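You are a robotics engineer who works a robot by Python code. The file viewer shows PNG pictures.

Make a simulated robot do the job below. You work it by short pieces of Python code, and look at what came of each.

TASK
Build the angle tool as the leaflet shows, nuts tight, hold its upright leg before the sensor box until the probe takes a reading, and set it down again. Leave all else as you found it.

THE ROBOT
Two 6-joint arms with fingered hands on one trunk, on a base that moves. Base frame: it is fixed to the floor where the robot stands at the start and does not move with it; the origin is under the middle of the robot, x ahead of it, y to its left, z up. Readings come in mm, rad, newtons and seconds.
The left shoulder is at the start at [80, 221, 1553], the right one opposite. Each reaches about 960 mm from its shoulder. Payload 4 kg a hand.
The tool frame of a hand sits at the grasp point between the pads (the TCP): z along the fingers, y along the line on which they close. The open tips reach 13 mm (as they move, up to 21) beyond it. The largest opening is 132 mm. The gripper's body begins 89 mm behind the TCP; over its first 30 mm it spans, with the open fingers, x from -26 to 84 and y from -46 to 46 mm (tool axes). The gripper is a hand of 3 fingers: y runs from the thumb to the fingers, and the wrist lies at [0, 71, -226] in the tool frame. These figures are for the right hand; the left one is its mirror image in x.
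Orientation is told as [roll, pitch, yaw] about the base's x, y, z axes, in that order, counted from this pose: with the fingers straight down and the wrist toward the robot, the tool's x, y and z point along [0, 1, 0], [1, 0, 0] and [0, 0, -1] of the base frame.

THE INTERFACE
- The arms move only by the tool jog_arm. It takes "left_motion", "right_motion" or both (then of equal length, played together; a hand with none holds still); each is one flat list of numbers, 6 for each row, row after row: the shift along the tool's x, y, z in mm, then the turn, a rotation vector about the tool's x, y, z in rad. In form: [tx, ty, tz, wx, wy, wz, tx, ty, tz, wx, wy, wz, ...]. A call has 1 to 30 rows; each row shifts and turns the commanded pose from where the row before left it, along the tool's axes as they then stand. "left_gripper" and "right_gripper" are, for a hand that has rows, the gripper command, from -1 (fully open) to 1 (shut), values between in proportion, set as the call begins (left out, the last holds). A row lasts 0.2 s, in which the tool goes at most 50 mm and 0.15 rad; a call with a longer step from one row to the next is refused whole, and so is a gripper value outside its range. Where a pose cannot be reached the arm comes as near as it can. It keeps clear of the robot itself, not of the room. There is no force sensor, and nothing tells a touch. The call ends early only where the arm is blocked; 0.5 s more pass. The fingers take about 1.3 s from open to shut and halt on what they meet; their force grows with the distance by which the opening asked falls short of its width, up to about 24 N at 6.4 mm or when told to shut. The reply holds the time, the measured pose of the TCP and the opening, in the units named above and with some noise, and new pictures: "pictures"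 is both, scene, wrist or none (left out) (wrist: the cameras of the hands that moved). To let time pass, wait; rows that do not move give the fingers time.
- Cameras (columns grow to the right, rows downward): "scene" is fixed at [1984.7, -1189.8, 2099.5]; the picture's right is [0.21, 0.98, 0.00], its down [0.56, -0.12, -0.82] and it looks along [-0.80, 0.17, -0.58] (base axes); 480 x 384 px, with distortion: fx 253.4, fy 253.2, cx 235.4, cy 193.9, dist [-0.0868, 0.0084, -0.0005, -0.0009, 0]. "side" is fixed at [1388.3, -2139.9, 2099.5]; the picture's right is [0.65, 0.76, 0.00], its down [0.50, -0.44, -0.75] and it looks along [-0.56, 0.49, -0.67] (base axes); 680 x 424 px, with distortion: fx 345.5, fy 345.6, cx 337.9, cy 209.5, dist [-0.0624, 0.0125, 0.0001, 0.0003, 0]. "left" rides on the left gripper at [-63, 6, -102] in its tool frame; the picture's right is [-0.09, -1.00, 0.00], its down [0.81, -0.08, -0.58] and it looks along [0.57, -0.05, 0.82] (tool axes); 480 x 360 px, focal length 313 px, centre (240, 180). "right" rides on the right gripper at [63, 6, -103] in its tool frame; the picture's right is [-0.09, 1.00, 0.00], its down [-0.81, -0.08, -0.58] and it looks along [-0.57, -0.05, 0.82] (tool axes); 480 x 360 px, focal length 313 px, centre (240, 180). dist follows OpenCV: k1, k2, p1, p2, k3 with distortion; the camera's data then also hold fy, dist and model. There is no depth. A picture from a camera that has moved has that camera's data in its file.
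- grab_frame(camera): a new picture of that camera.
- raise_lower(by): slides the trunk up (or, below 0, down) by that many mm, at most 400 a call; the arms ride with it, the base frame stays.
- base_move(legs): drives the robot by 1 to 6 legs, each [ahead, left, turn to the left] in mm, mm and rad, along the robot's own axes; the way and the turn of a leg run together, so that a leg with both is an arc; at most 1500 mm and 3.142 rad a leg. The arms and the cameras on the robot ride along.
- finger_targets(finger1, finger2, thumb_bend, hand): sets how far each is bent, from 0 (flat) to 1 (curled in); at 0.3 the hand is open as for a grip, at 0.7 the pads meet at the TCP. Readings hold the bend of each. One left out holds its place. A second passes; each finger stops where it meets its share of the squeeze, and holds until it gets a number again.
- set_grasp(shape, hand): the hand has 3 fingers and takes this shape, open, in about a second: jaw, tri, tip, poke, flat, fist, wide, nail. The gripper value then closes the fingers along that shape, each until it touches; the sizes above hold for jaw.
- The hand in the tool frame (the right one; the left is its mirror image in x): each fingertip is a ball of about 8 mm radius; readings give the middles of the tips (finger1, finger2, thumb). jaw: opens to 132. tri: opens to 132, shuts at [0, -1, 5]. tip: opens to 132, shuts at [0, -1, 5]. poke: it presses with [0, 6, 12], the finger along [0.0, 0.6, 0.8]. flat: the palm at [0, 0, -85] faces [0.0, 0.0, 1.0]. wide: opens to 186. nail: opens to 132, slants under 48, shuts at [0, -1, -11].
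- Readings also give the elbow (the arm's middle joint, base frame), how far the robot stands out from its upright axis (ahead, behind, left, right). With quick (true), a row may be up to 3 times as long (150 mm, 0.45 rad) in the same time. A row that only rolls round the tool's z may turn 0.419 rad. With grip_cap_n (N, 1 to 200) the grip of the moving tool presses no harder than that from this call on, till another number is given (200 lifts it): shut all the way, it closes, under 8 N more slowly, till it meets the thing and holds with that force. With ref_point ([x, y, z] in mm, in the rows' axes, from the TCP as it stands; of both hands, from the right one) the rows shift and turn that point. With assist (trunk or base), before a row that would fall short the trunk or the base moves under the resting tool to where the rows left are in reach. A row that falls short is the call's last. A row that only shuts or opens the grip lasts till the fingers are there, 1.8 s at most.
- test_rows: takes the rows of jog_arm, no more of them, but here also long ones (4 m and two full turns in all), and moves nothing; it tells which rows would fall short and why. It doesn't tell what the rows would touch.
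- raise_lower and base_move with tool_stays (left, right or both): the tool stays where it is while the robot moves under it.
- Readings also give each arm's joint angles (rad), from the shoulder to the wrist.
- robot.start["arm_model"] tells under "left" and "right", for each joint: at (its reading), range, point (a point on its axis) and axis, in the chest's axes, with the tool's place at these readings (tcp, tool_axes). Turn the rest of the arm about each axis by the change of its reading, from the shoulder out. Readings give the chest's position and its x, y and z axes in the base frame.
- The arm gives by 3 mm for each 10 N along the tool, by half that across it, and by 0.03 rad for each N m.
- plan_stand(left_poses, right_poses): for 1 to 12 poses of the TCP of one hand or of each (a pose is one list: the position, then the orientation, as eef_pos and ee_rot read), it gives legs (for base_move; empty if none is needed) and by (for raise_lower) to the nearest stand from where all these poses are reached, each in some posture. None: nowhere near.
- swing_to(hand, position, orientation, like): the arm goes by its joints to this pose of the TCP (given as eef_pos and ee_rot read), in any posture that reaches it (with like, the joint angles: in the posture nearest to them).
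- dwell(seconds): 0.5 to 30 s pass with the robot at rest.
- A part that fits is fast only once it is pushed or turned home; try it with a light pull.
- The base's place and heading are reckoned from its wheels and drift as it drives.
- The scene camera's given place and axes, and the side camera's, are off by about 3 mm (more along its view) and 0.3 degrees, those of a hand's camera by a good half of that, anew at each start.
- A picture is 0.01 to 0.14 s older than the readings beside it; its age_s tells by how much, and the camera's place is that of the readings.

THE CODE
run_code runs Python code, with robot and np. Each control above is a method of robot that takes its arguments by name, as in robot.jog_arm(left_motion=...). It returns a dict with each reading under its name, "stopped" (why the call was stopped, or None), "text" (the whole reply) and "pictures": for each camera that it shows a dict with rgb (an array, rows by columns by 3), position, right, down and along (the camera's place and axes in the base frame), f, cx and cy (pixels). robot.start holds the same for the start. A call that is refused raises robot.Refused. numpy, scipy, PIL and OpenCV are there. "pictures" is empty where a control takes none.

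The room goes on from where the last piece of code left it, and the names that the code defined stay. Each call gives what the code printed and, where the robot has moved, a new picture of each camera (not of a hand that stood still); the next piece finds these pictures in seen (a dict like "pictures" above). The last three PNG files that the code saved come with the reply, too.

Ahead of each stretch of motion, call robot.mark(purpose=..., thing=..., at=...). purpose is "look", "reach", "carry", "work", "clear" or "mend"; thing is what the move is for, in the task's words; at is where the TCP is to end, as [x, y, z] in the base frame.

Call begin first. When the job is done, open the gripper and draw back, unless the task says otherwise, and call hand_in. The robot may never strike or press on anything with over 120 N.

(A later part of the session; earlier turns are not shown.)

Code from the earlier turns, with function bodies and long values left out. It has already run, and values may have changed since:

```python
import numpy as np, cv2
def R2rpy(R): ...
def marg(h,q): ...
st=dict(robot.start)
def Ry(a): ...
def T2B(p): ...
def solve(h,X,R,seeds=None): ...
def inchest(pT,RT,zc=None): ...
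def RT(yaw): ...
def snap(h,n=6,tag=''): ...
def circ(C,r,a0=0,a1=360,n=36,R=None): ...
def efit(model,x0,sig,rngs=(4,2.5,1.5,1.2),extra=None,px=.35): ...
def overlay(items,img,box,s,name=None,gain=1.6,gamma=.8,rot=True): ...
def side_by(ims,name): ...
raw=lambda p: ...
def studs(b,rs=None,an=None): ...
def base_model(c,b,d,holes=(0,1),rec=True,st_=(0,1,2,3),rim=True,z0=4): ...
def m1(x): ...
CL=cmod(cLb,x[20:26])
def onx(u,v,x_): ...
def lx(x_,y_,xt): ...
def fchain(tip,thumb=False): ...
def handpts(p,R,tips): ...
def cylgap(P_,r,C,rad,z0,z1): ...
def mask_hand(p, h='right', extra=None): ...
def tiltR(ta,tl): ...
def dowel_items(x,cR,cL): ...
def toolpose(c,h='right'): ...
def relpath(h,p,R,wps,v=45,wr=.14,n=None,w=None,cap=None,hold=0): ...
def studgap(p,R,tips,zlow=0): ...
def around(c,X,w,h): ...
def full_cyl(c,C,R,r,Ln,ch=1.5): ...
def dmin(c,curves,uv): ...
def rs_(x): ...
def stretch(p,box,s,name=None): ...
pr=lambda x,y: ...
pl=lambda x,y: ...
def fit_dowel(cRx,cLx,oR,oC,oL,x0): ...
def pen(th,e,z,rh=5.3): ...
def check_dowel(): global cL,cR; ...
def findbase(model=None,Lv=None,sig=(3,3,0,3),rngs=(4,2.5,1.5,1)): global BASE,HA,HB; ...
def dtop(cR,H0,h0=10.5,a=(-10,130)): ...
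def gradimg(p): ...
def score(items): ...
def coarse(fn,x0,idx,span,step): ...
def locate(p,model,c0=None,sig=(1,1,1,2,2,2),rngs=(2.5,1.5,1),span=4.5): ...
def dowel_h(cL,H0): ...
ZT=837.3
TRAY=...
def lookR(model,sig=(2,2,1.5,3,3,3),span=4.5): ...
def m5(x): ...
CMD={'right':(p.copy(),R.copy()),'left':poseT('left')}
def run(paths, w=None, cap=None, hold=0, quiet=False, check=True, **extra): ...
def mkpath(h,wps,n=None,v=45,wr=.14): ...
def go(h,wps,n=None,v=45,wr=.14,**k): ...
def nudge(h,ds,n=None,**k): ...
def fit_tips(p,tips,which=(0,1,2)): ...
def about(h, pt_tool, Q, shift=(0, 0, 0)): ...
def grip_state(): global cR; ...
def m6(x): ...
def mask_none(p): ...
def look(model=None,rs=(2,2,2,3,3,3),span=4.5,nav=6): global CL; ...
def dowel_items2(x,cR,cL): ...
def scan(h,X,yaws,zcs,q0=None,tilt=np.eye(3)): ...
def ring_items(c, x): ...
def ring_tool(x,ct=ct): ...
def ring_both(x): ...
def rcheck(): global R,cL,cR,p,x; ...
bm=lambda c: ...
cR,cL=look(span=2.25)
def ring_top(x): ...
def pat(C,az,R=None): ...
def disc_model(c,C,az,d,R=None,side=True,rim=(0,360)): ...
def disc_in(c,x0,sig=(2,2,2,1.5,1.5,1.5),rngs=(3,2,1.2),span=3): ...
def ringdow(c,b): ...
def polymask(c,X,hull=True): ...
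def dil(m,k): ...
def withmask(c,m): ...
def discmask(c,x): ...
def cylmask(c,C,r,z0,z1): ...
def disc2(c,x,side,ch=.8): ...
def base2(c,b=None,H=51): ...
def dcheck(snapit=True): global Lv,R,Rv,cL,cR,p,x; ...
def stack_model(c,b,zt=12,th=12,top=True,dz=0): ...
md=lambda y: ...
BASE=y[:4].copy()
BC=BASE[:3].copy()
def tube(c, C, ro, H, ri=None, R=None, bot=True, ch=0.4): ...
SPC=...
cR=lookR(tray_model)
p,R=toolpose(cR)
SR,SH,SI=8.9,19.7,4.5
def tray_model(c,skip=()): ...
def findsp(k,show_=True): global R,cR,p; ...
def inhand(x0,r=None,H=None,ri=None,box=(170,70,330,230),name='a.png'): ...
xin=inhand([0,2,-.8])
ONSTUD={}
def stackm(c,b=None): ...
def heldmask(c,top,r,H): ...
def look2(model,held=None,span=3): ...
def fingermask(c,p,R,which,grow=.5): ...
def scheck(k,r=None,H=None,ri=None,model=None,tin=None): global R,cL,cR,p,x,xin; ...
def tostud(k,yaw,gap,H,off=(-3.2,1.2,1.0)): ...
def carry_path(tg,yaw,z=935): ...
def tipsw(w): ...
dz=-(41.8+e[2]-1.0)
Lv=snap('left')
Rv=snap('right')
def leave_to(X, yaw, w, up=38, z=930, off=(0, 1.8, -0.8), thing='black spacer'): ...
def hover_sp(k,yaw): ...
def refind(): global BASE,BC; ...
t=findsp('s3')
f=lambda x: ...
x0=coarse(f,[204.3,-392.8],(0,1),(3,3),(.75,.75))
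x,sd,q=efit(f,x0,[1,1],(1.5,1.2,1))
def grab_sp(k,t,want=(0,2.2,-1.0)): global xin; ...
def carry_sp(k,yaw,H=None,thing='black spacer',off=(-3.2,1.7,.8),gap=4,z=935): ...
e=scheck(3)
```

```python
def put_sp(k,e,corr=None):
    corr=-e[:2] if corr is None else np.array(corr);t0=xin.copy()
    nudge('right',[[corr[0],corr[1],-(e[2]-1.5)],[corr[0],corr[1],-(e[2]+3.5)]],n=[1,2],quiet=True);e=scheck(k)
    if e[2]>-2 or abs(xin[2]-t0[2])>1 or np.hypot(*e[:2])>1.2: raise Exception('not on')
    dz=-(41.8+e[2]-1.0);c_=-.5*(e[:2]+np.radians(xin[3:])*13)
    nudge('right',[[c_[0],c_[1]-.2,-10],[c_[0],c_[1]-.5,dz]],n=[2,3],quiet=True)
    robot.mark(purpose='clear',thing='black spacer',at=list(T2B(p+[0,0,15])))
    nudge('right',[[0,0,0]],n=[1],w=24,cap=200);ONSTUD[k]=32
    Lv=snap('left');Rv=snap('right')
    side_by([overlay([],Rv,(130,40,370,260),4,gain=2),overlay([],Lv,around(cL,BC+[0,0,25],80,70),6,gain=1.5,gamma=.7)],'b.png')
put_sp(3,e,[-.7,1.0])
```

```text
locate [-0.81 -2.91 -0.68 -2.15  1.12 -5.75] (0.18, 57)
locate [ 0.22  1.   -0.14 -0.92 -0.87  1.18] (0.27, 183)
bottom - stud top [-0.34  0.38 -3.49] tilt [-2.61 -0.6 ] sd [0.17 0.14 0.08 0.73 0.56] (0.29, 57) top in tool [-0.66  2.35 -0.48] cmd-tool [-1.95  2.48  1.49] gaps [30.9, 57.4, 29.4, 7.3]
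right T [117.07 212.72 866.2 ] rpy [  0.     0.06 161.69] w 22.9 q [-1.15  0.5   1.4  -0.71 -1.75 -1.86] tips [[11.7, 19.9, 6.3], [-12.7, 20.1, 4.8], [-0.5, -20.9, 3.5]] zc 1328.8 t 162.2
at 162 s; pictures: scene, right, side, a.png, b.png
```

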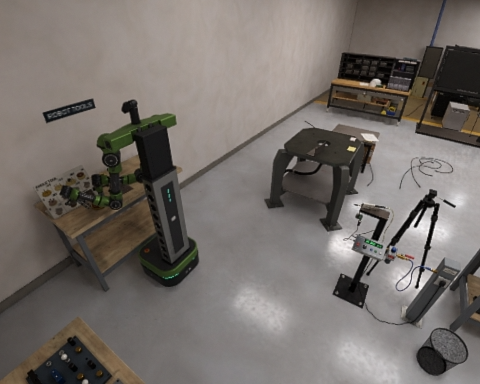

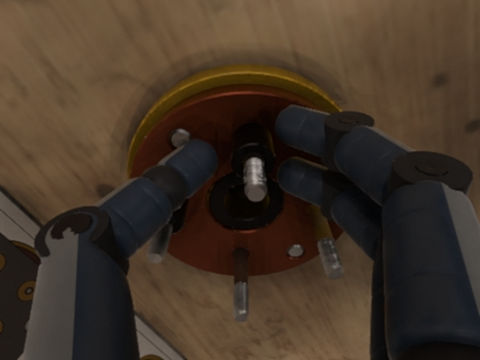

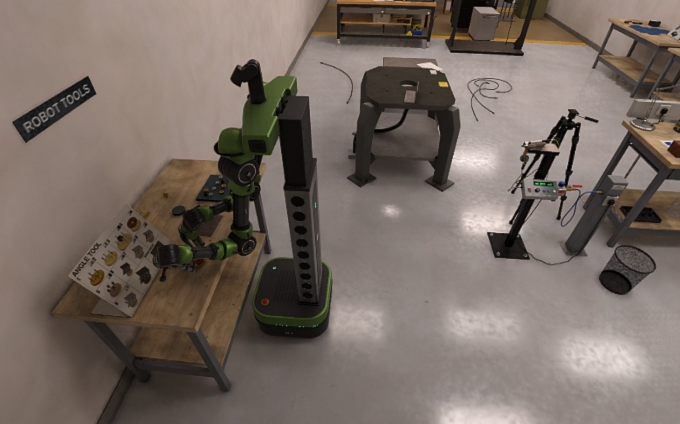

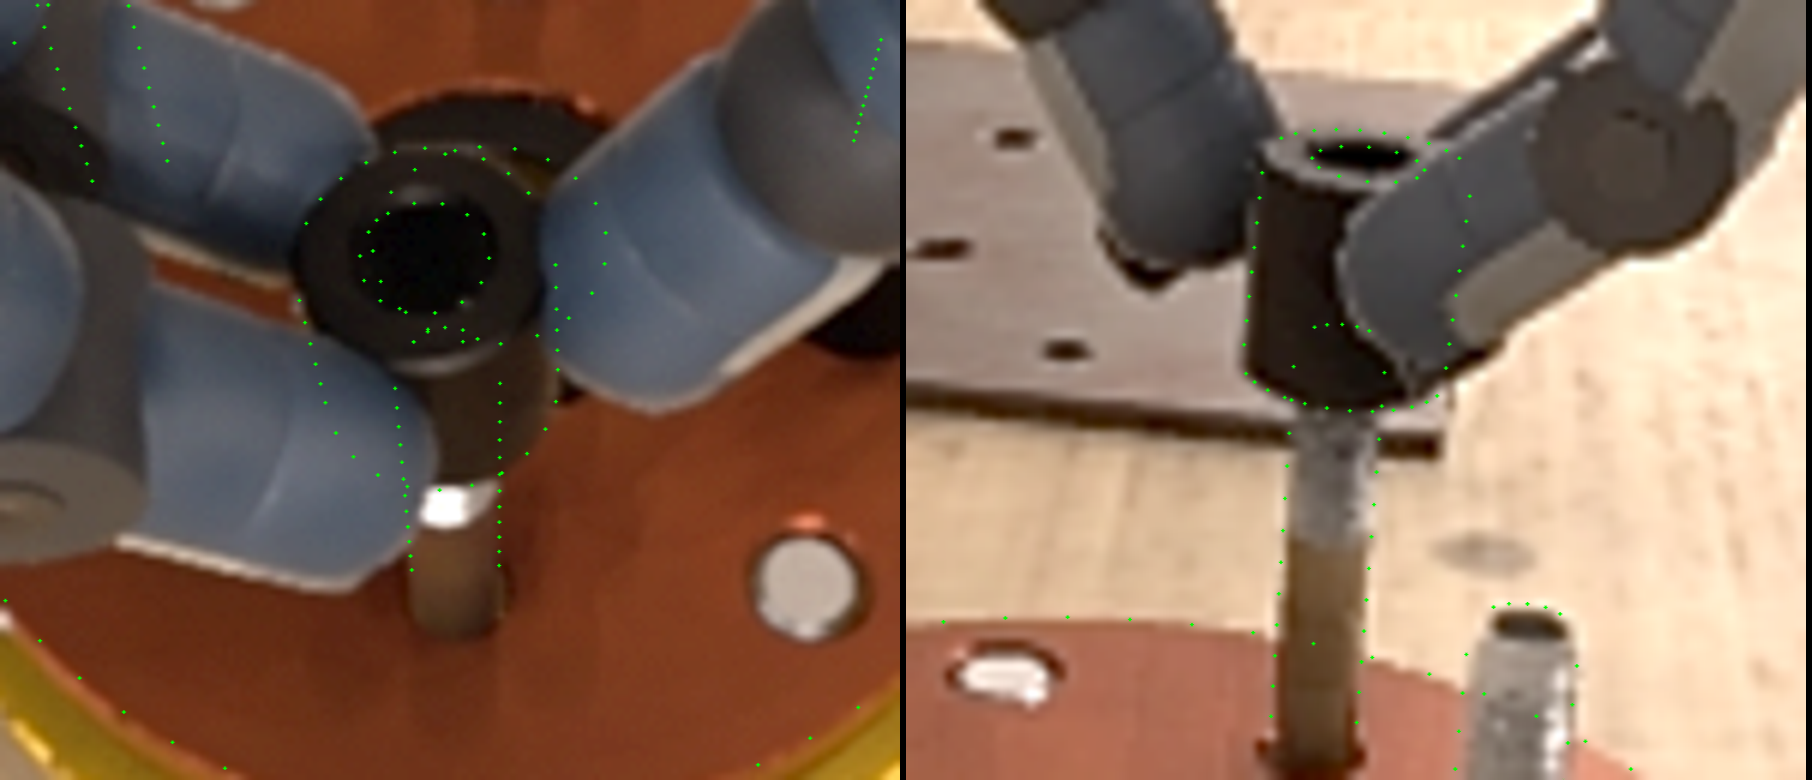

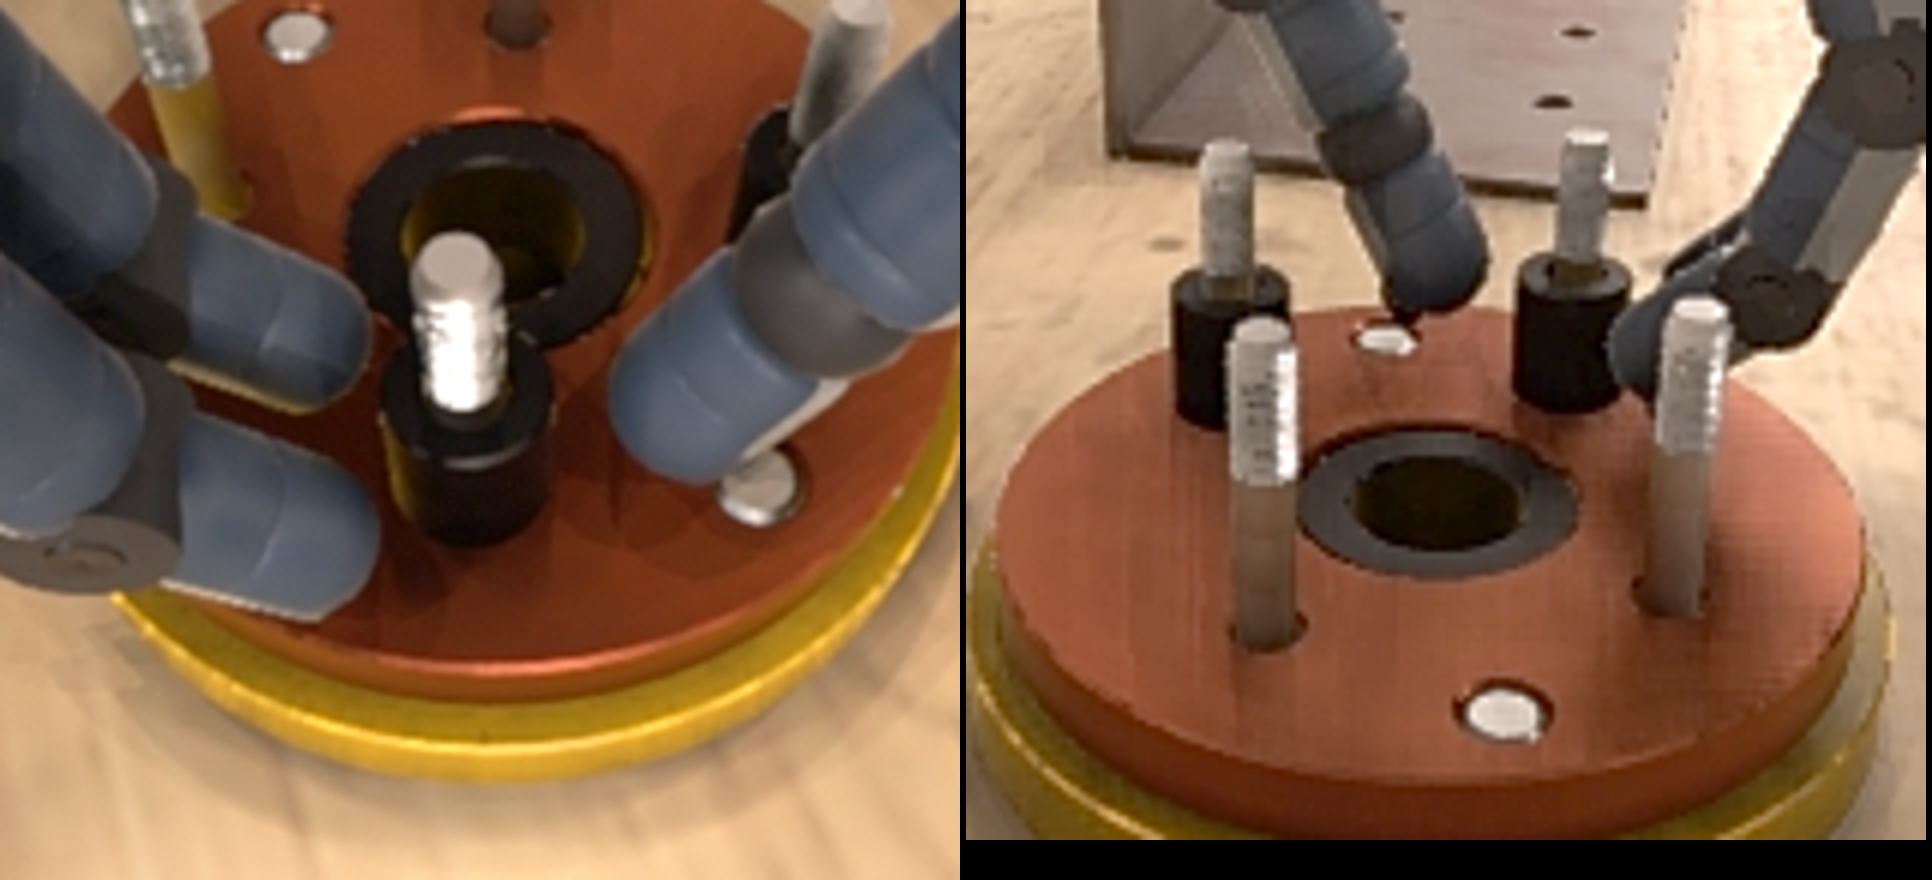

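```python
OBST={'nut3':([146,-378],13.2,852.5),'ball1':([101.3,-336],10,872),'ball2':([101,-392],10,872),'peg1':([153,-224.3],3,843),'peg2':([152.6,-280.3],3,843),'peg3':([152.2,-336.3],3,843),'peg4':([151.8,-392.3],3,843)}
def traygap(p,R,tips,skip=()):
    P_,r=handpts(p,R,tips);o={}
    ob={**OBST,**{k:(X[:2],rr,X[2]) for k,(X,rr) in TRAY.items() if k!='hole1'},**{k:(X[:2],SR,ZT+SH) for k,X in SPC.items()}}
    for k,(C,rr,z1) in ob.items():
        if k not in skip:o[k]=cylgap(P_,r,C,rr,ZT,z1).min()
    k=min(o,key=o.get);return k,round(float(o[k]),1)
for k,w in(('s4',24),('s1',18)):
    print(k,[(y_,)+traygap(SPC[k]+[0,0,SH-.5]-RT(y_)@[0,2.2,0],RT(y_),tipsw(w),(k,)) for y_ in list(range(60,171,10))+[175,178,183]])
leave_to(hover_sp('s4',130),130,24,off=(-.3,1.6,-1.2))
refind();t=findsp('s4')
```

```text
s4 [(60, 'w3', -5.8), (70, 'w3', -5.8), (80, 'w3', -5.4), (90, 'w3', -2.7), (100, 'w3', 0.8), (110, 'peg3', 1.5), (120, 'peg3', 1.2), (130, 'peg3', 2.0), (140, 'nut2', 1.7), (150, 'nut2', 2.1), (160, 'w3', 2.4), (170, 'w3', -1.3), (175, 'w3', -2.9), (178, 'w3', -3.7), (183, 'w3', -4.5)]
s1 [(60, 'nut4', 6.0), (70, 'nut4', 2.5), (80, 'nut4', -0.7), (90, 'nut4', -3.0), (100, 'nut4', -4.2), (110, 'nut4', -4.2), (120, 'nut4', -3.1), (130, 'w1', -4.0), (140, 'w1', -5.1), (150, 'w1', -5.1), (160, 'w1', -4.0), (170, 'w1', -2.5), (175, 'w1', -1.4), (178, 'w1', -0.6), (183, 'w1', 0.6)]
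right T [ 178.31 -350.75  871.1 ] rpy [ -0.06   0.17 129.66] w 23.0 q [ 0.09 -0.11  2.22 -0.47 -1.58 -2.49] tips [[11.7, 21.0, 6.6], [-12.7, 20.1, 4.8], [-0.5, -20.9, 3.5]] zc 1329.6 t 166.4
base [132.99 245.8  834.06 -74.91] moved [-0.1  -0.03  0.    0.08] (0.26, 189)
locate [-0.44 -0.89  0.64  2.17 -2.15  1.67] (0.21, 129)
s4 [ 176.56 -349.46] (0.32, 37) top in tool [ 0.59  1.7  15.03] cmd-tool [-0.07  0.84  0.77]
at 166 s; pictures: scene, right, side, a.png
```

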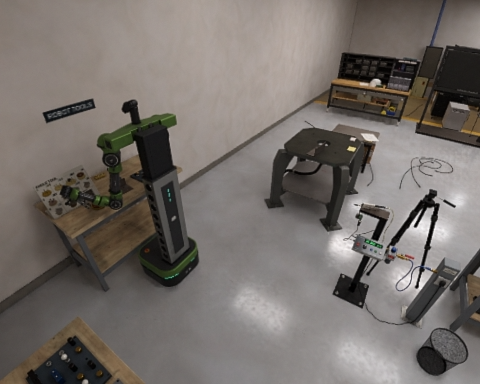

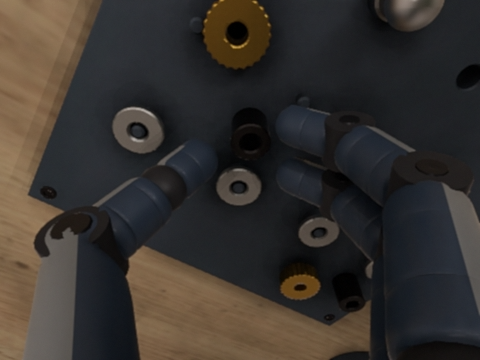

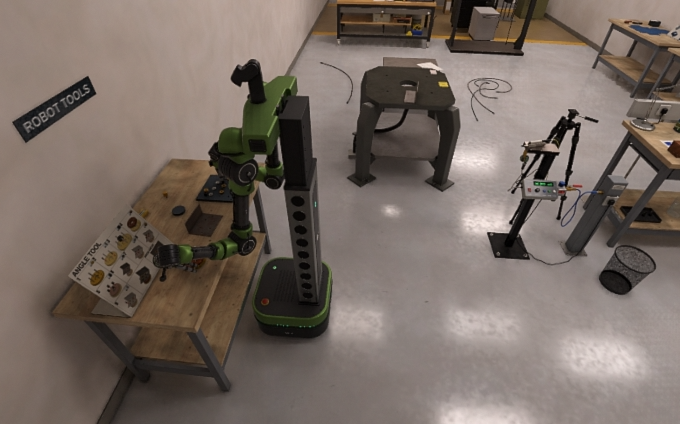

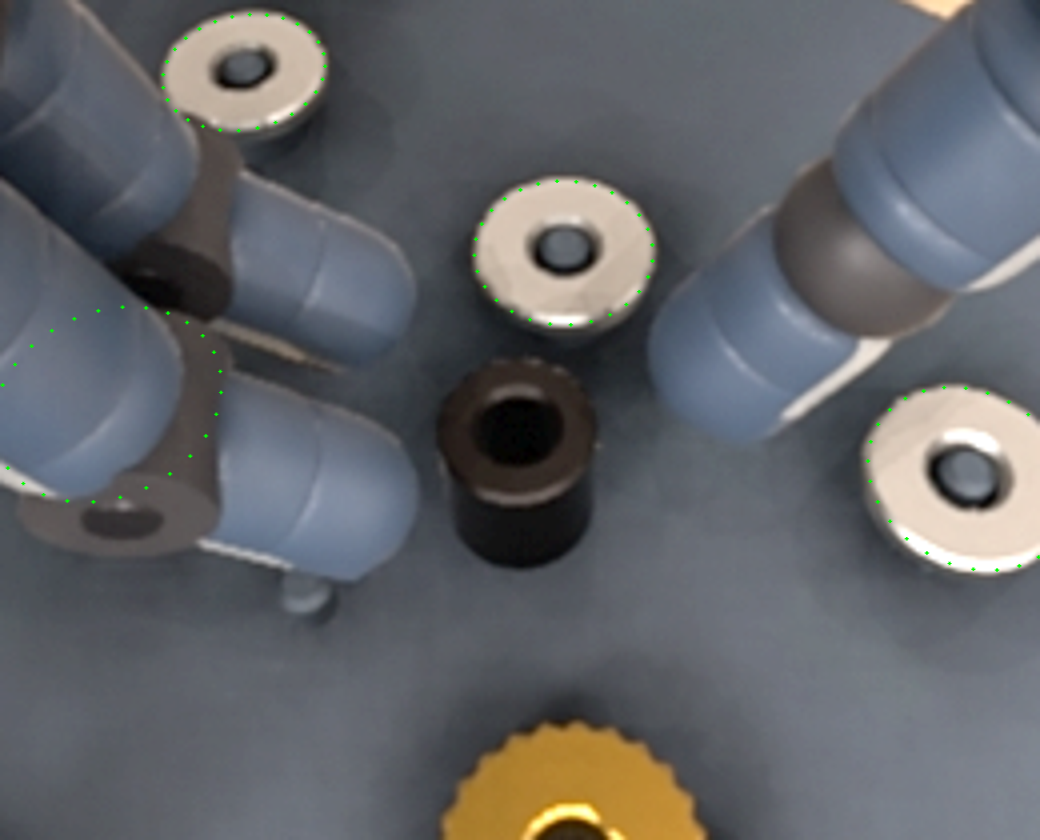

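```python
f=lambda x:[(cR,circ([x[0],x[1],852.5],13,n=36))];x0=coarse(f,[146,-378],(0,1),(5,5),(.75,.75));x,sd,q=efit(f,x0,[1,1],(1.5,1.2,1));print('nut3',x,q);TRAY['nut3']=(np.r_[x,852.5],13);OBST.pop('nut3')
grab_sp('s4',t,want=(0,2.2,-.2));carry_sp(2,160,off=(-2.8,2.3,1.4));e=scheck(2)
```

```text
nut3 [ 143.5  -379.45] (0.44, 20)
locate [-1.28 -0.74 -0.26  1.98 -6.25  1.38] (0.32, 141)
s4 [ 176.14 -349.41] (0.27, 37) top in tool [-0.04  2.2   0.89] cmd-tool [ 0.38  0.81 -0.33]
right T [ 177.79 -349.27  857.8 ] rpy [ -0.06   0.29 129.66] w 9.2 q [ 0.09 -0.12  2.19 -0.48 -1.54 -2.47] tips [[12.4, 11.9, 4.9], [-11.3, 13.8, 4.6], [0.0, -12.0, 3.9]] zc 1329.6 t 169.0
top in tool [-0.97  2.5   0.17] tilt [0.98 0.8 ] (0.26, 28)
MARGIN right [0.37, 0.33, 0.26, 0.23, 0.17, 0.13, 0.09, 0.05, 0.02, 0.0, -0.01, -0.01, -0.01, 0.01, 0.04, 0.07, 0.11, 0.15, 0.19]
Traceback (most recent call last):
  File "code109", line 2, in <module>
    grab_sp('s4',t,want=(0,2.2,-.2));carry_sp(2,160,off=(-2.8,2.3,1.4));e=scheck(2)
                                     ~~~~~~~~^^^^^^^^^^^^^^^^^^^^^^^^^^
  File "code106", line 14, in carry_sp
    run({'right':path})
    ~~~^^^^^^^^^^^^^^^^
  File "code57", line 16, in run
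    if min(ms)<0.02: print('MARGIN',h,[float(m) for m in ms]);raise Exception('reach')
                                                              ^^^^^^^^^^^^^^^^^^^^^^^^
Exception: reach
at 169 s; pictures: scene, right, side, b.png
```

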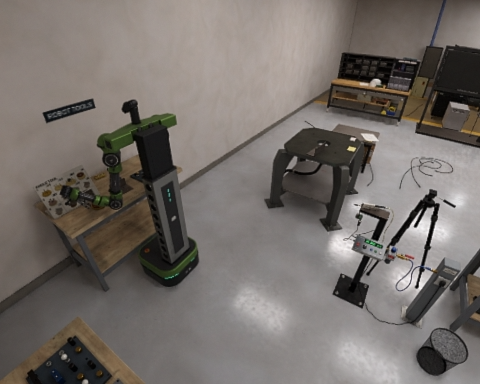

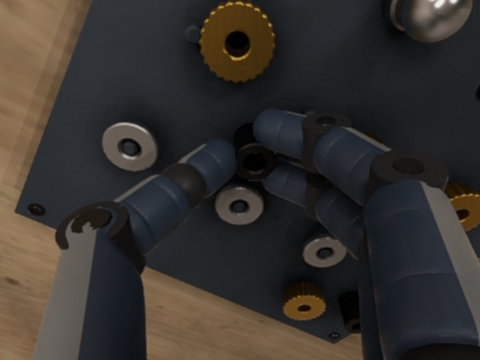

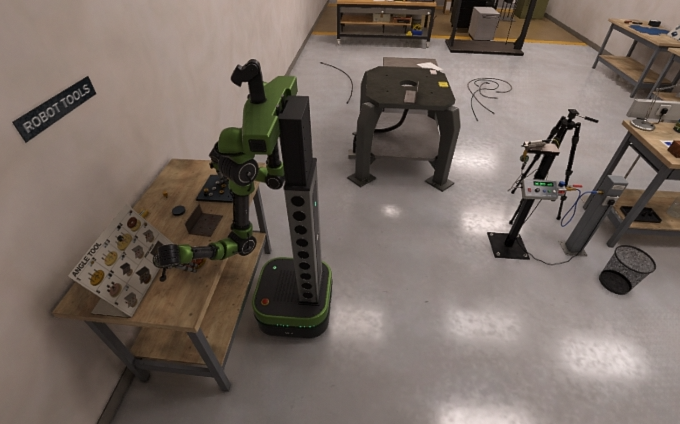

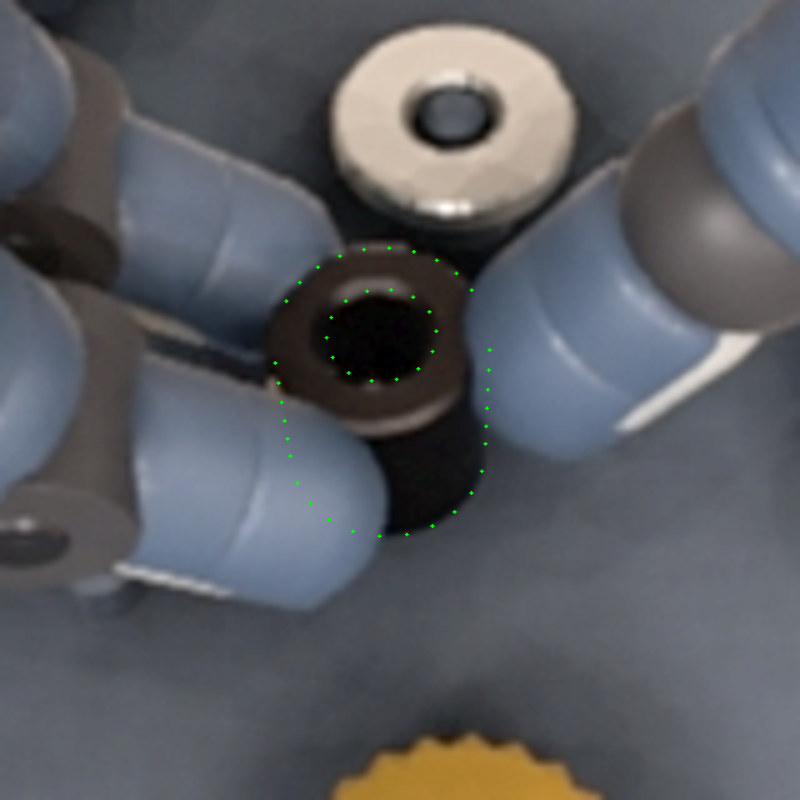

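```python
def carry_path(tg,yaw,z=935):
    p0,R0_=CMD['right'];y0=np.degrees(R2rpy(R0_)[2])%360;d=(tg-p0)*[1,1,0];L=np.linalg.norm(d);u=d/L;Y=lambda s:y0+(yaw-y0)*s
    P=lambda s,z_:np.r_[(p0+u*s)[:2],z_];ym=max(Y(.6),160)
    return [(P(25,(p0[2]+z)/2+3),y0+(ym-y0)*.1),(P(85,z),y0+(ym-y0)*.35),(P(L*.5,z),ym),(P(L-60,z),max(Y(.95),min(ym,yaw+4))),(P(L-12,(tg[2]+z)/2),Y(.99)),(tg,yaw)]
carry_sp(2,162,off=(-2.8,2.3,1.4),z=930);e=scheck(2)
```

```text
right T [102.01 267.62 909.7 ] rpy [  0.23   0.29 161.92] w 8.6 q [-1.21  0.66  1.25 -0.73 -1.8  -1.83] tips [[12.2, 10.6, 5.3], [-12.4, 12.4, 5.2], [0.5, -13.4, 4.0]] zc 1329.5 t 173.9
locate [ 0.58 -2.42 -1.24 -2.58  0.89  7.35] (0.25, 107)
locate [-0.07  0.8  -0.38 -1.55 -0.63  1.45] (0.28, 157)
bottom - stud top [-0.74  0.86  1.93] tilt [-0.64 -0.12] sd [0.13 0.12 0.06 0.55 0.51] (0.2, 59) top in tool [-0.26  2.51 -0.52] cmd-tool [-2.07  0.83  4.17] gaps [49.4, 32.5, 11.3, 40.3]
at 174 s; pictures: scene, right, side, a.png
```

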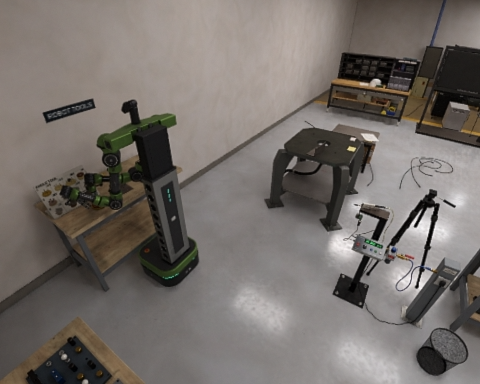

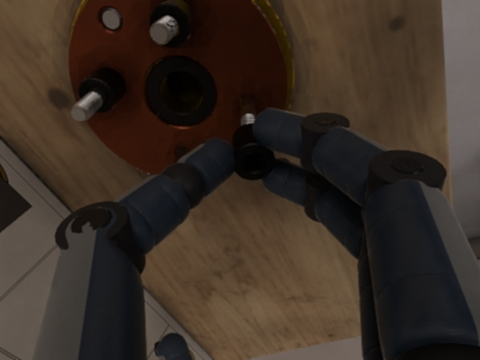

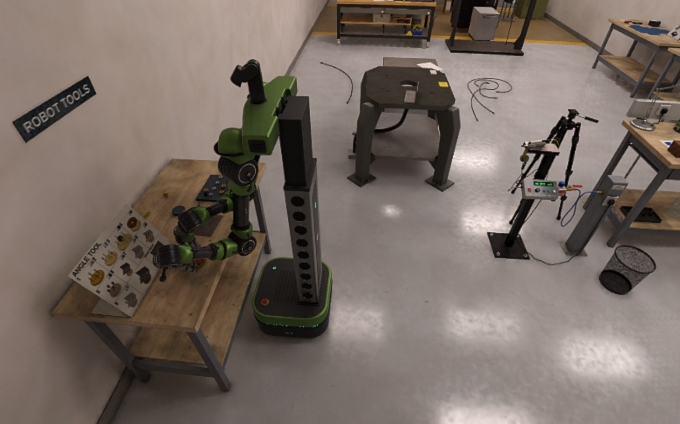

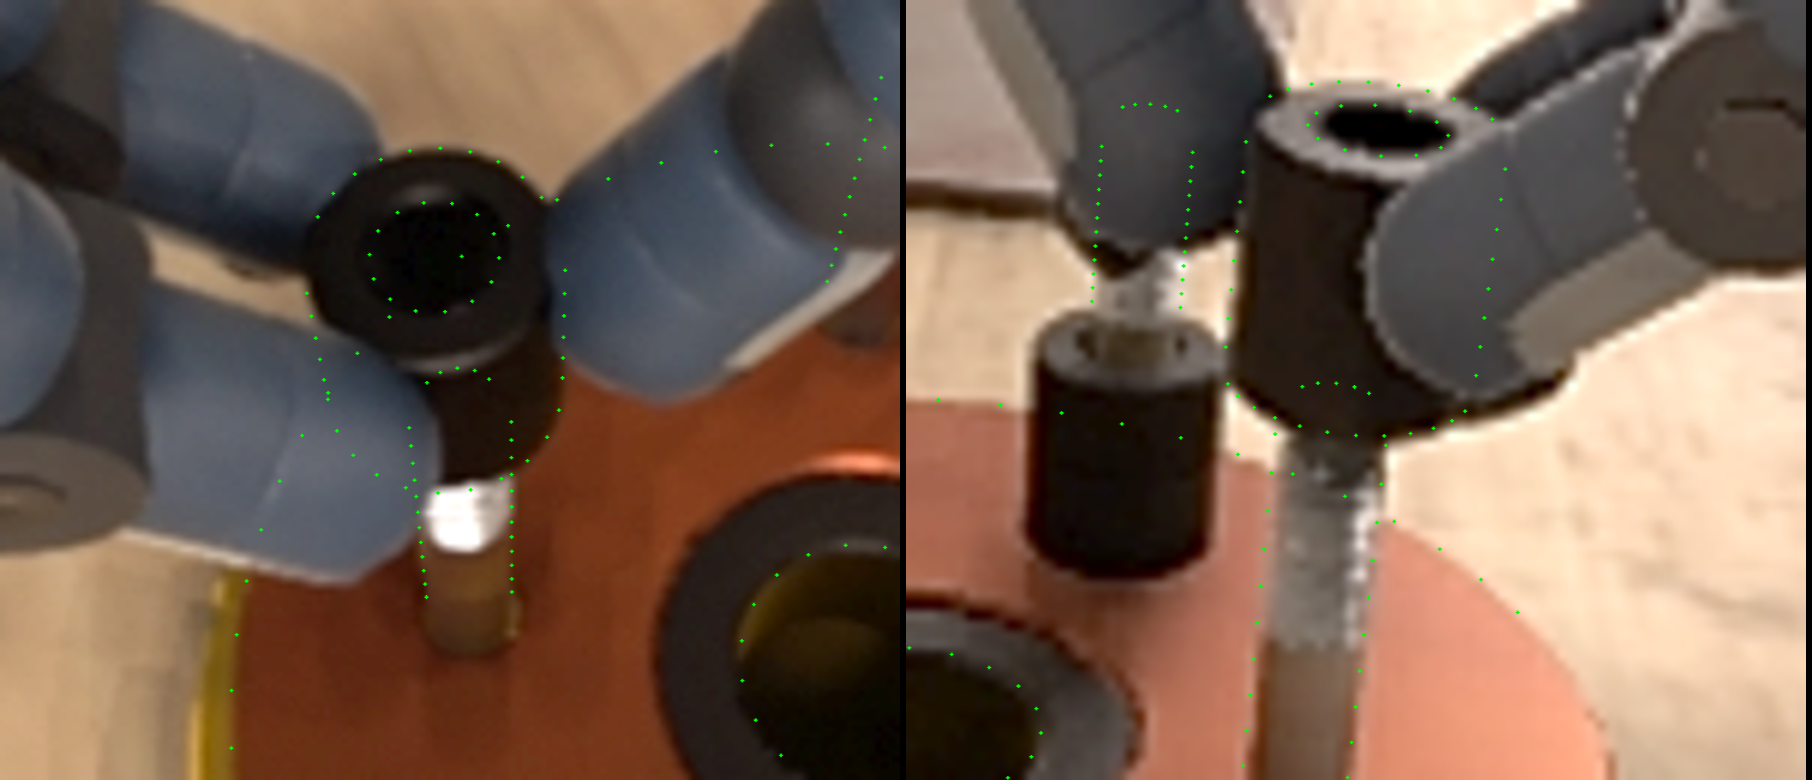

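```python
put_sp(2,e)
```

```text
locate [ 1.04 -2.48  0.46 -0.36  2.3   6.66] (0.22, 101)
locate [-0.07  0.87 -0.46 -1.61 -0.52  1.79] (0.26, 151)
bottom - stud top [ 0.1  -0.28 -2.88] tilt [-0.36 -2.08] sd [0.15 0.13 0.08 0.61 0.56] (0.29, 56) top in tool [-0.59  2.51 -0.03] cmd-tool [-2.15  2.09  3.07] gaps [45.3, 30.9, 7.6, 36.9]
right T [102.62 264.95 868.1 ] rpy [  0.34   0.29 161.98] w 23.3 q [-1.21  0.63  1.18 -0.71 -1.73 -1.77] tips [[12.0, 20.5, 4.4], [-12.0, 20.1, 5.5], [0.3, -21.0, 4.4]] zc 1329.5 t 177.7
at 178 s; pictures: scene, right, side, a.png, b.png
```

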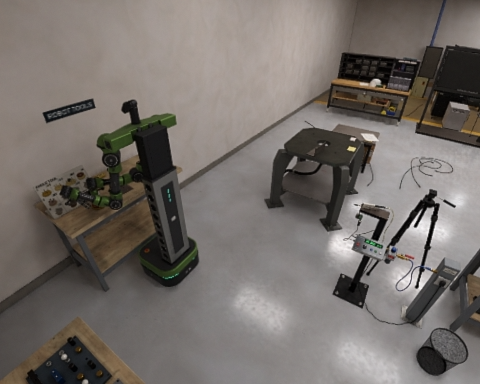

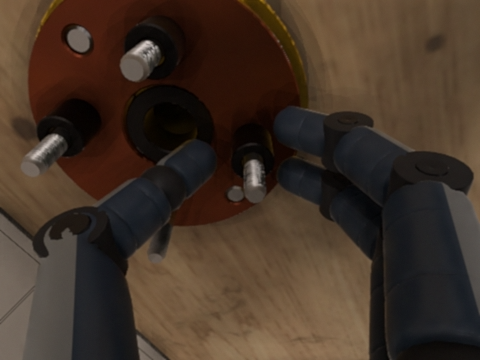

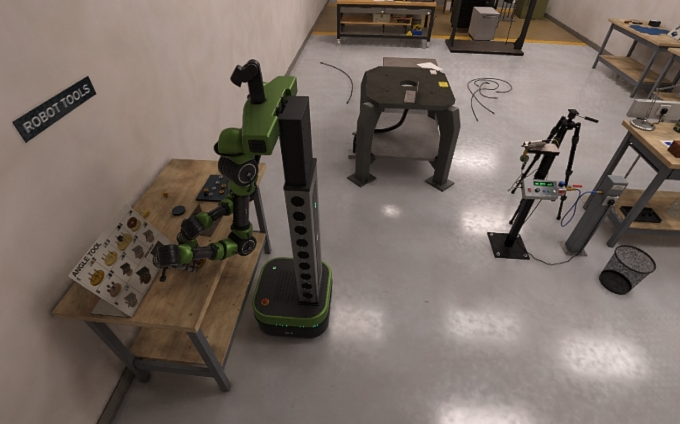

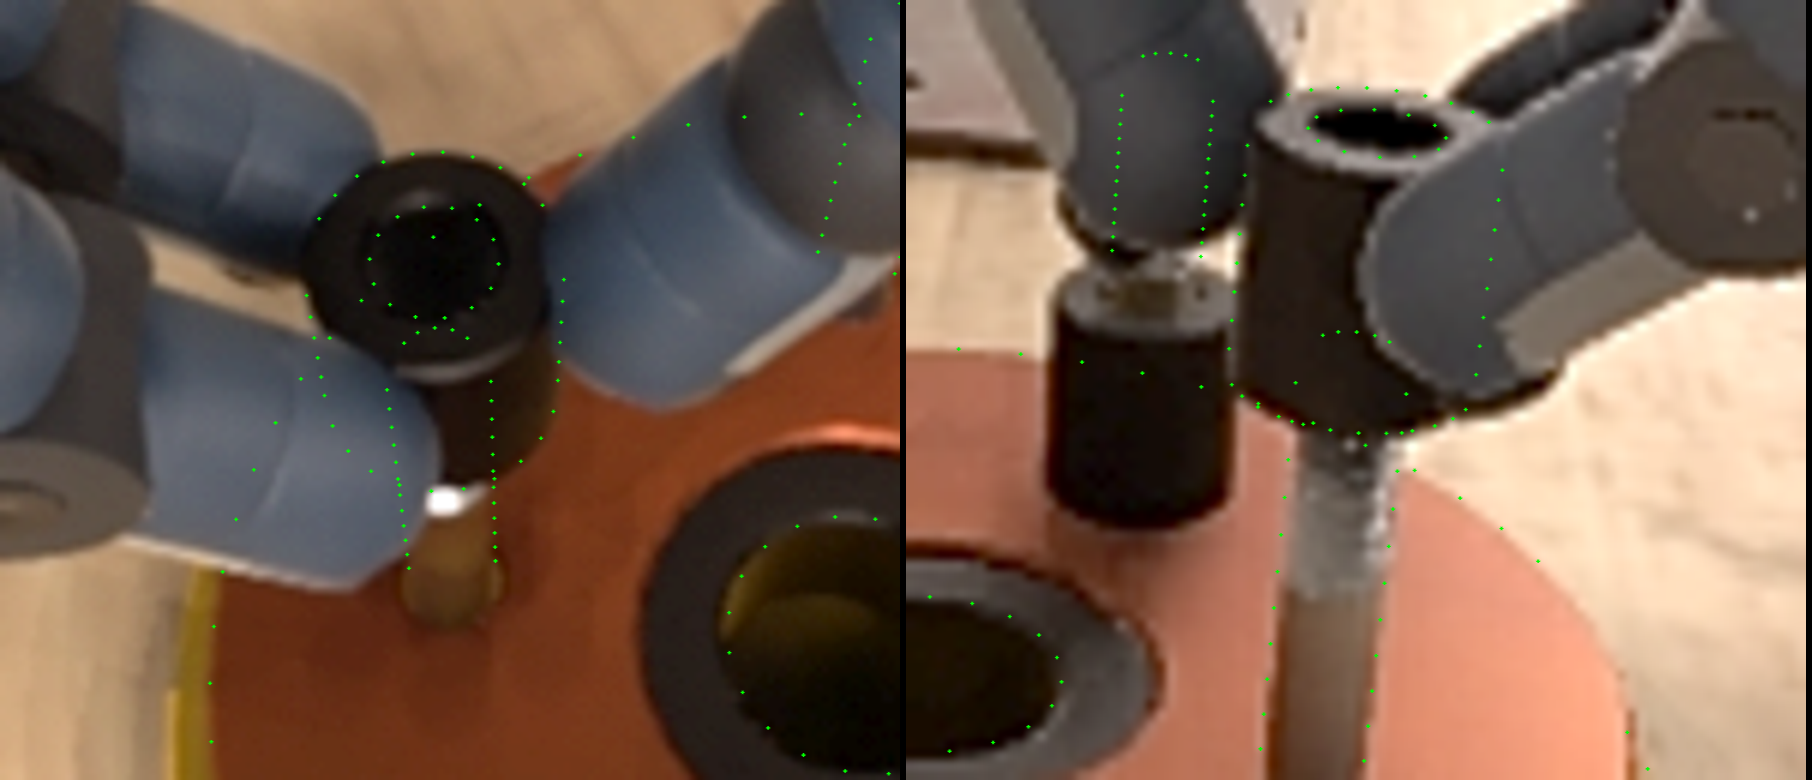

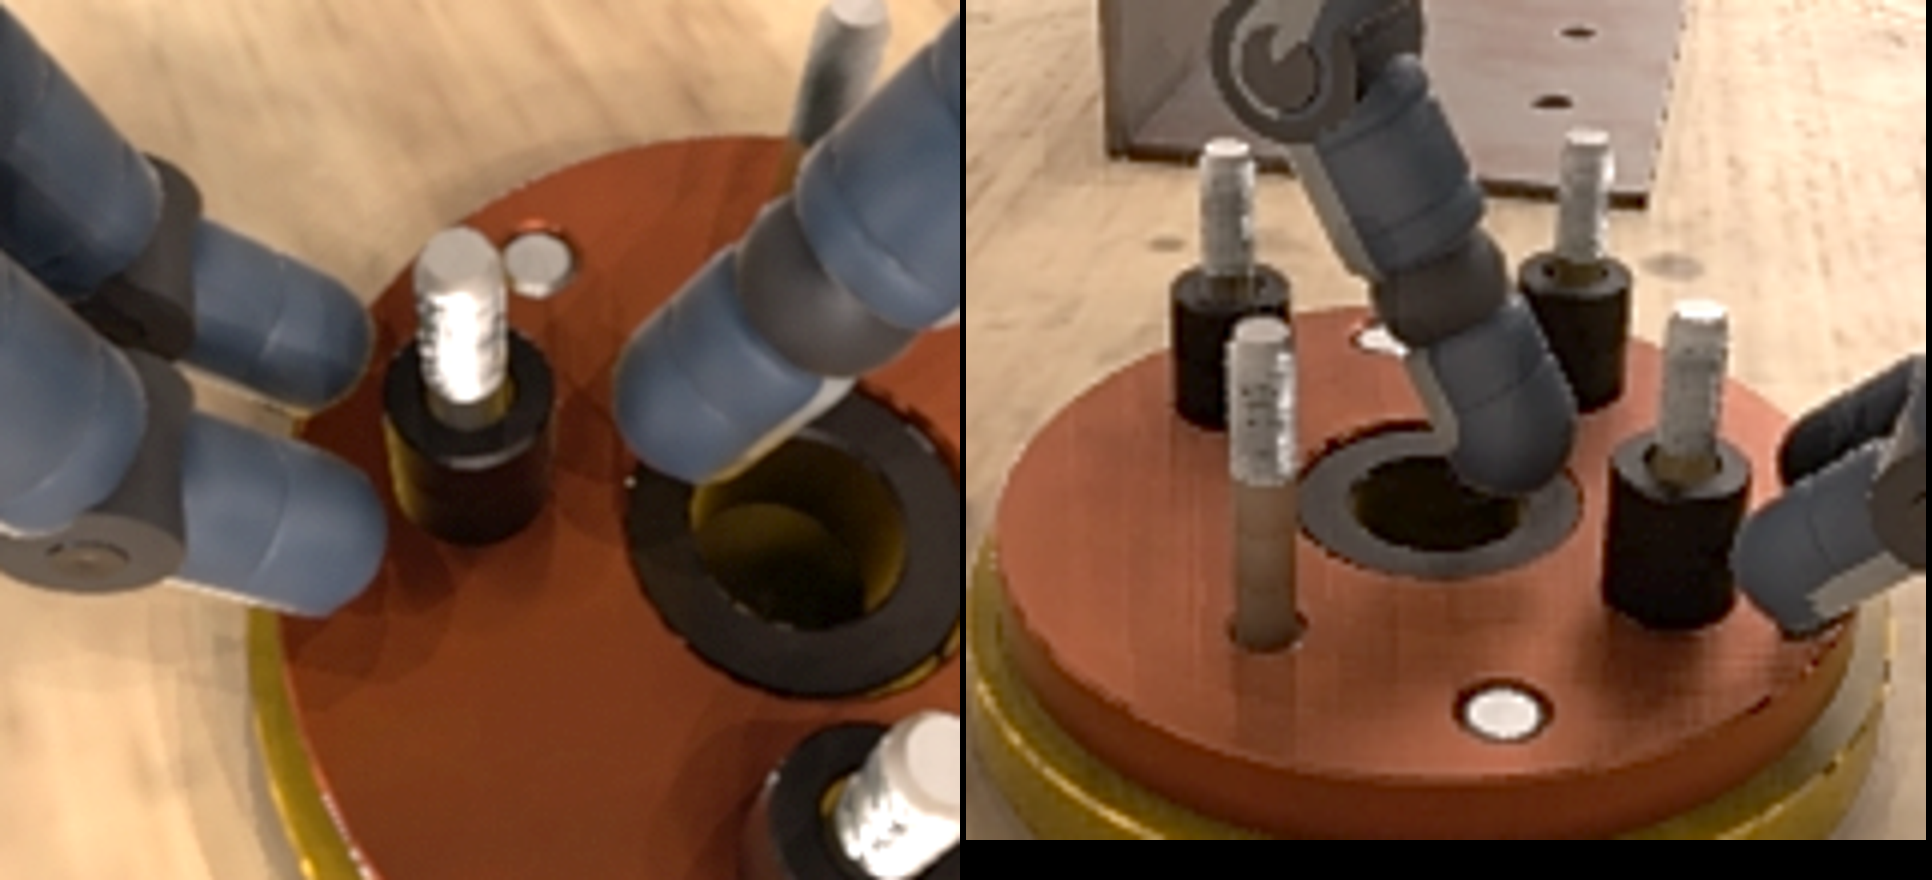

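```python
X=SPC['s1'];res=[]
for y_ in (174,176,177.5):
  for roll in (0,-4,4,-7,7):
    Rr=RT(y_)@Ry(np.radians(roll))
    Xc,Rc=inchest(X+[0,0,SH+1],Rr,1330);q=solve('right',Xc,Rc,seeds=[(-.5,-2.2)]);mg=marg('right',q)
    best=(-9,)
    for dx in (-2,-1,0,1,2):
      for dy in (2,3,4):
        for w in (18,20,22):
            pp=X+[0,0,SH+1.2]-RT(y_)@[dx,dy,0];P_,r=handpts(pp,Rr,tipsw(w))
            g1=min(cylgap(P_,r,TRAY['w1'][0],11.5,ZT,849.3).min(),cylgap(P_,r,TRAY['nut4'][0],13,ZT,852.5).min());g2=cylgap(P_,r,X,SR,ZT,ZT+SH).min()
            if min(g1,g2)>best[0]: best=(min(g1,g2),g1,g2,dx,dy,w)
    print(y_,roll,round(mg,2),np.round(best,1))
ys=[45,55,65,75];scan('right',X+[0,0,20],ys,[1450,1500,1550,1600]);scan('right',X+[0,0,45],ys,[1450,1500,1550,1600])
```

```text
174 0 0.08 [ 0.9  1.   0.9  0.   4.  18. ]
174 -4 0.08 [ 0.4  0.4  0.6  0.   4.  18. ]
174 4 0.09 [ 1.  1.  1. -2.  4. 22.]
174 -7 0.07 [ 0.2  0.2  0.5 -1.   4.  18. ]
174 7 0.09 [ 1.3  1.3  1.3  1.   4.  20. ]
176 0 0.05 [ 1.   1.1  1.  -1.   3.  18. ]
176 -4 0.04 [ 0.6  0.9  0.6  0.   4.  18. ]
176 4 0.05 [ 1.4  1.4  1.4  0.   3.  18. ]
176 -7 0.04 [ 0.5  0.7  0.5 -1.   4.  18. ]
176 7 0.05 [ 1.5  1.5  1.7 -2.   3.  22. ]
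177.5 0 0.02 [ 1.2  1.3  1.2 -2.   4.  22. ]
177.5 -4 0.01 [ 0.9  0.9  1.2 -1.   4.  20. ]
177.5 4 0.02 [ 1.5  1.5  1.6 -1.   4.  22. ]
177.5 -7 0.01 [ 0.7  0.9  0.7 -2.   4.  20. ]
177.5 7 0.03 [ 1.7  1.7  2.   0.   4.  22. ]
1450 -0.19/1.4 -0.12/1.4 -0.04/1.4 0.04/1.5
1500 -0.05/1.2 0.01/1.2 0.08/1.3 0.16/1.3
1550 0.11/1.0 0.16/1.0 0.23/1.1 0.30/1.1
1600 0.33/0.6 0.36/0.7 0.40/0.8 0.46/0.8
1450 -0.25/1.4 -0.18/1.5 -0.10/1.5 -0.01/1.5
1500 -0.12/1.3 -0.06/1.3 0.02/1.4 0.10/1.4
1550 0.03/1.1 0.09/1.1 0.15/1.2 0.23/1.2
1600 0.21/0.8 0.25/0.9 0.31/0.9 0.37/1.0
at 178 s; pictures: none, as the robot has not moved
```

```python
p0,R0_=CMD['right'];go('right',[(p0+[0,0,38],R0_)],n=[1],quiet=True)
tg=SPC['s1']+[0,0,SH+17]-RT(176)@[-1,3,0]+[-.3,1.3,0]
robot.mark(purpose='reach',thing='black spacer',at=list(T2B(SPC['s1']+[0,0,21])))
go('right',[([112,228,924],165),([125,180,930],168),([212,-130,930],176),([236,-205,898],176),(tg,176)],w=19.5)
refind();t=findsp('s1')
```

```text
right T [ 240.81 -223.25  873.4 ] rpy [ -0.06   0.11 176.01] w 19.4 q [-0.14  0.    2.12 -0.14 -1.43 -2.96] tips [[11.5, 17.2, 5.7], [-11.9, 16.5, 4.4], [0.0, -19.2, 4.9]] zc 1330.5 t 181.9
base [133.12 245.67 834.06 -75.05] moved [ 0.14 -0.13  0.   -0.14] (0.25, 177)
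locate [-0.39 -1.07  2.05 -1.35 -5.58  2.47] (0.32, 89)
s1 [ 237.55 -222.84] (0.14, 35) top in tool [-1.15  3.   18.94] cmd-tool [-0.05  1.58 -1.95]
at 182 s; pictures: scene, right, side, a.png
```

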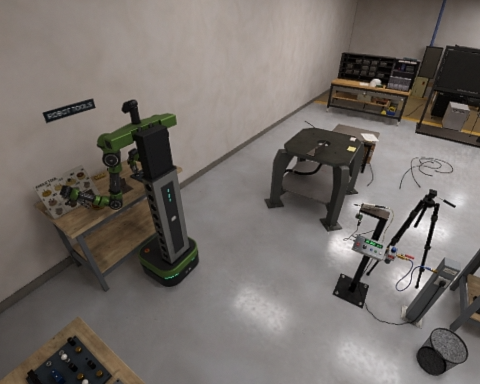

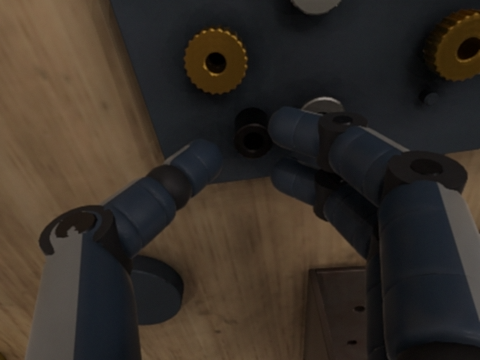

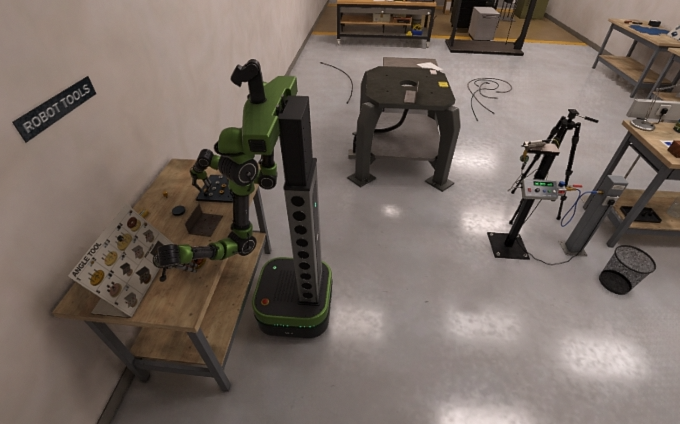

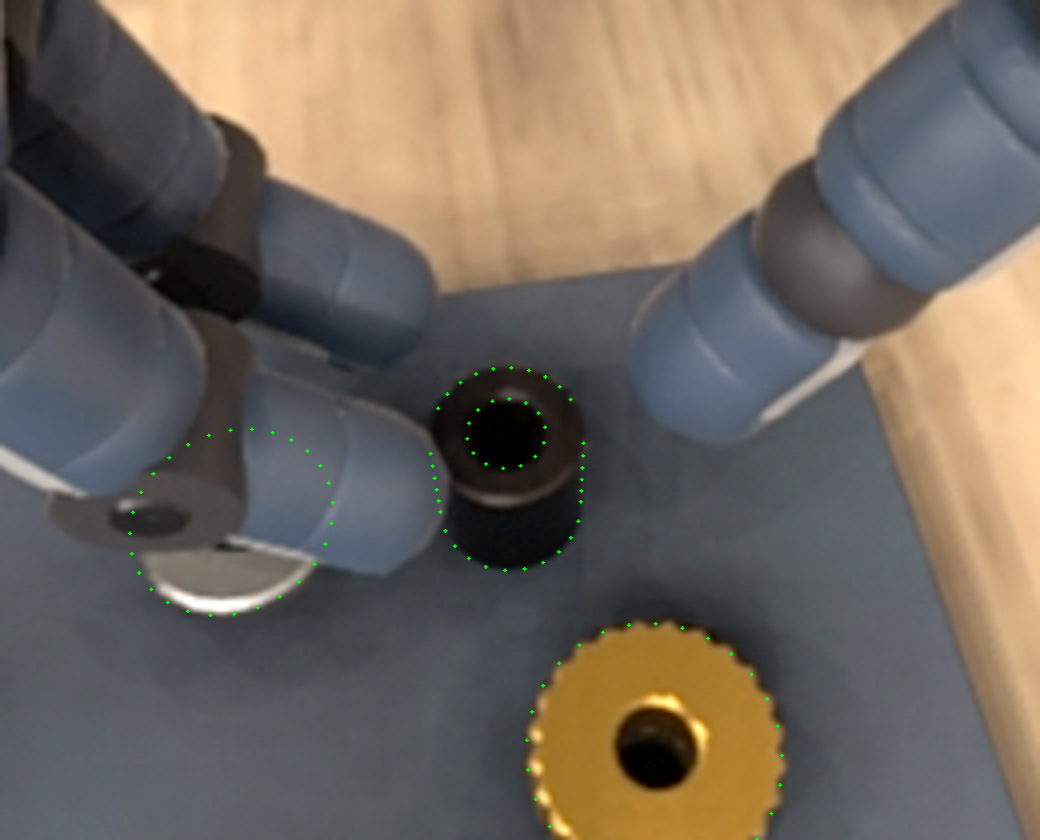

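```python
d=R@(t-[-1,3,5.5]);nudge('right',[d*[1,1,.5],d],n=[1,1]);t=findsp('s1')
tp=np.array(st['right_fingertips']);tp=fit_tips(cR['img'],tp);print(tp)
for dz in(0,-3,-4.3):
    P_,r=handpts(p+[0,0,dz],R,tp);n=len(r)//3
    print(dz,[[round(float(cylgap(P_[i*n:(i+1)*n],r[:n],C,rr,ZT,z1).min()),1) for i in range(3)] for C,rr,z1 in((TRAY['w1'][0],11.5,849.3),(SPC['s1'],SR,ZT+SH))])
```

```text
right T [ 241.31 -223.74  860.4 ] rpy [  0.06   0.17 175.78] w 19.4 q [-0.14 -0.02  2.09 -0.14 -1.39 -2.95] tips [[11.5, 17.2, 5.7], [-11.9, 16.5, 4.4], [0.0, -19.2, 4.9]] zc 1330.5 t 182.8
locate [-1.   -0.62  0.38 -1.51 -5.61  2.71] (0.37, 72)
s1 [ 237.45 -222.87] (0.22, 32) top in tool [-0.47  3.5   4.64] cmd-tool [-0.49  1.12 -1.1 ]
[[ 12.    17.2    5.7 ]
 [-12.    16.5    4.4 ]
 [  0.   -18.15   2.05]]
0 [[2.8, 7.4, 35.7], [1.6, 0.5, 5.0]]
-3 [[0.8, 5.5, 35.1], [1.6, 0.5, 4.7]]
-4.3 [[-0.0, 4.7, 34.9], [1.6, 0.5, 4.7]]
at 183 s; pictures: scene, right, side, a.png
```

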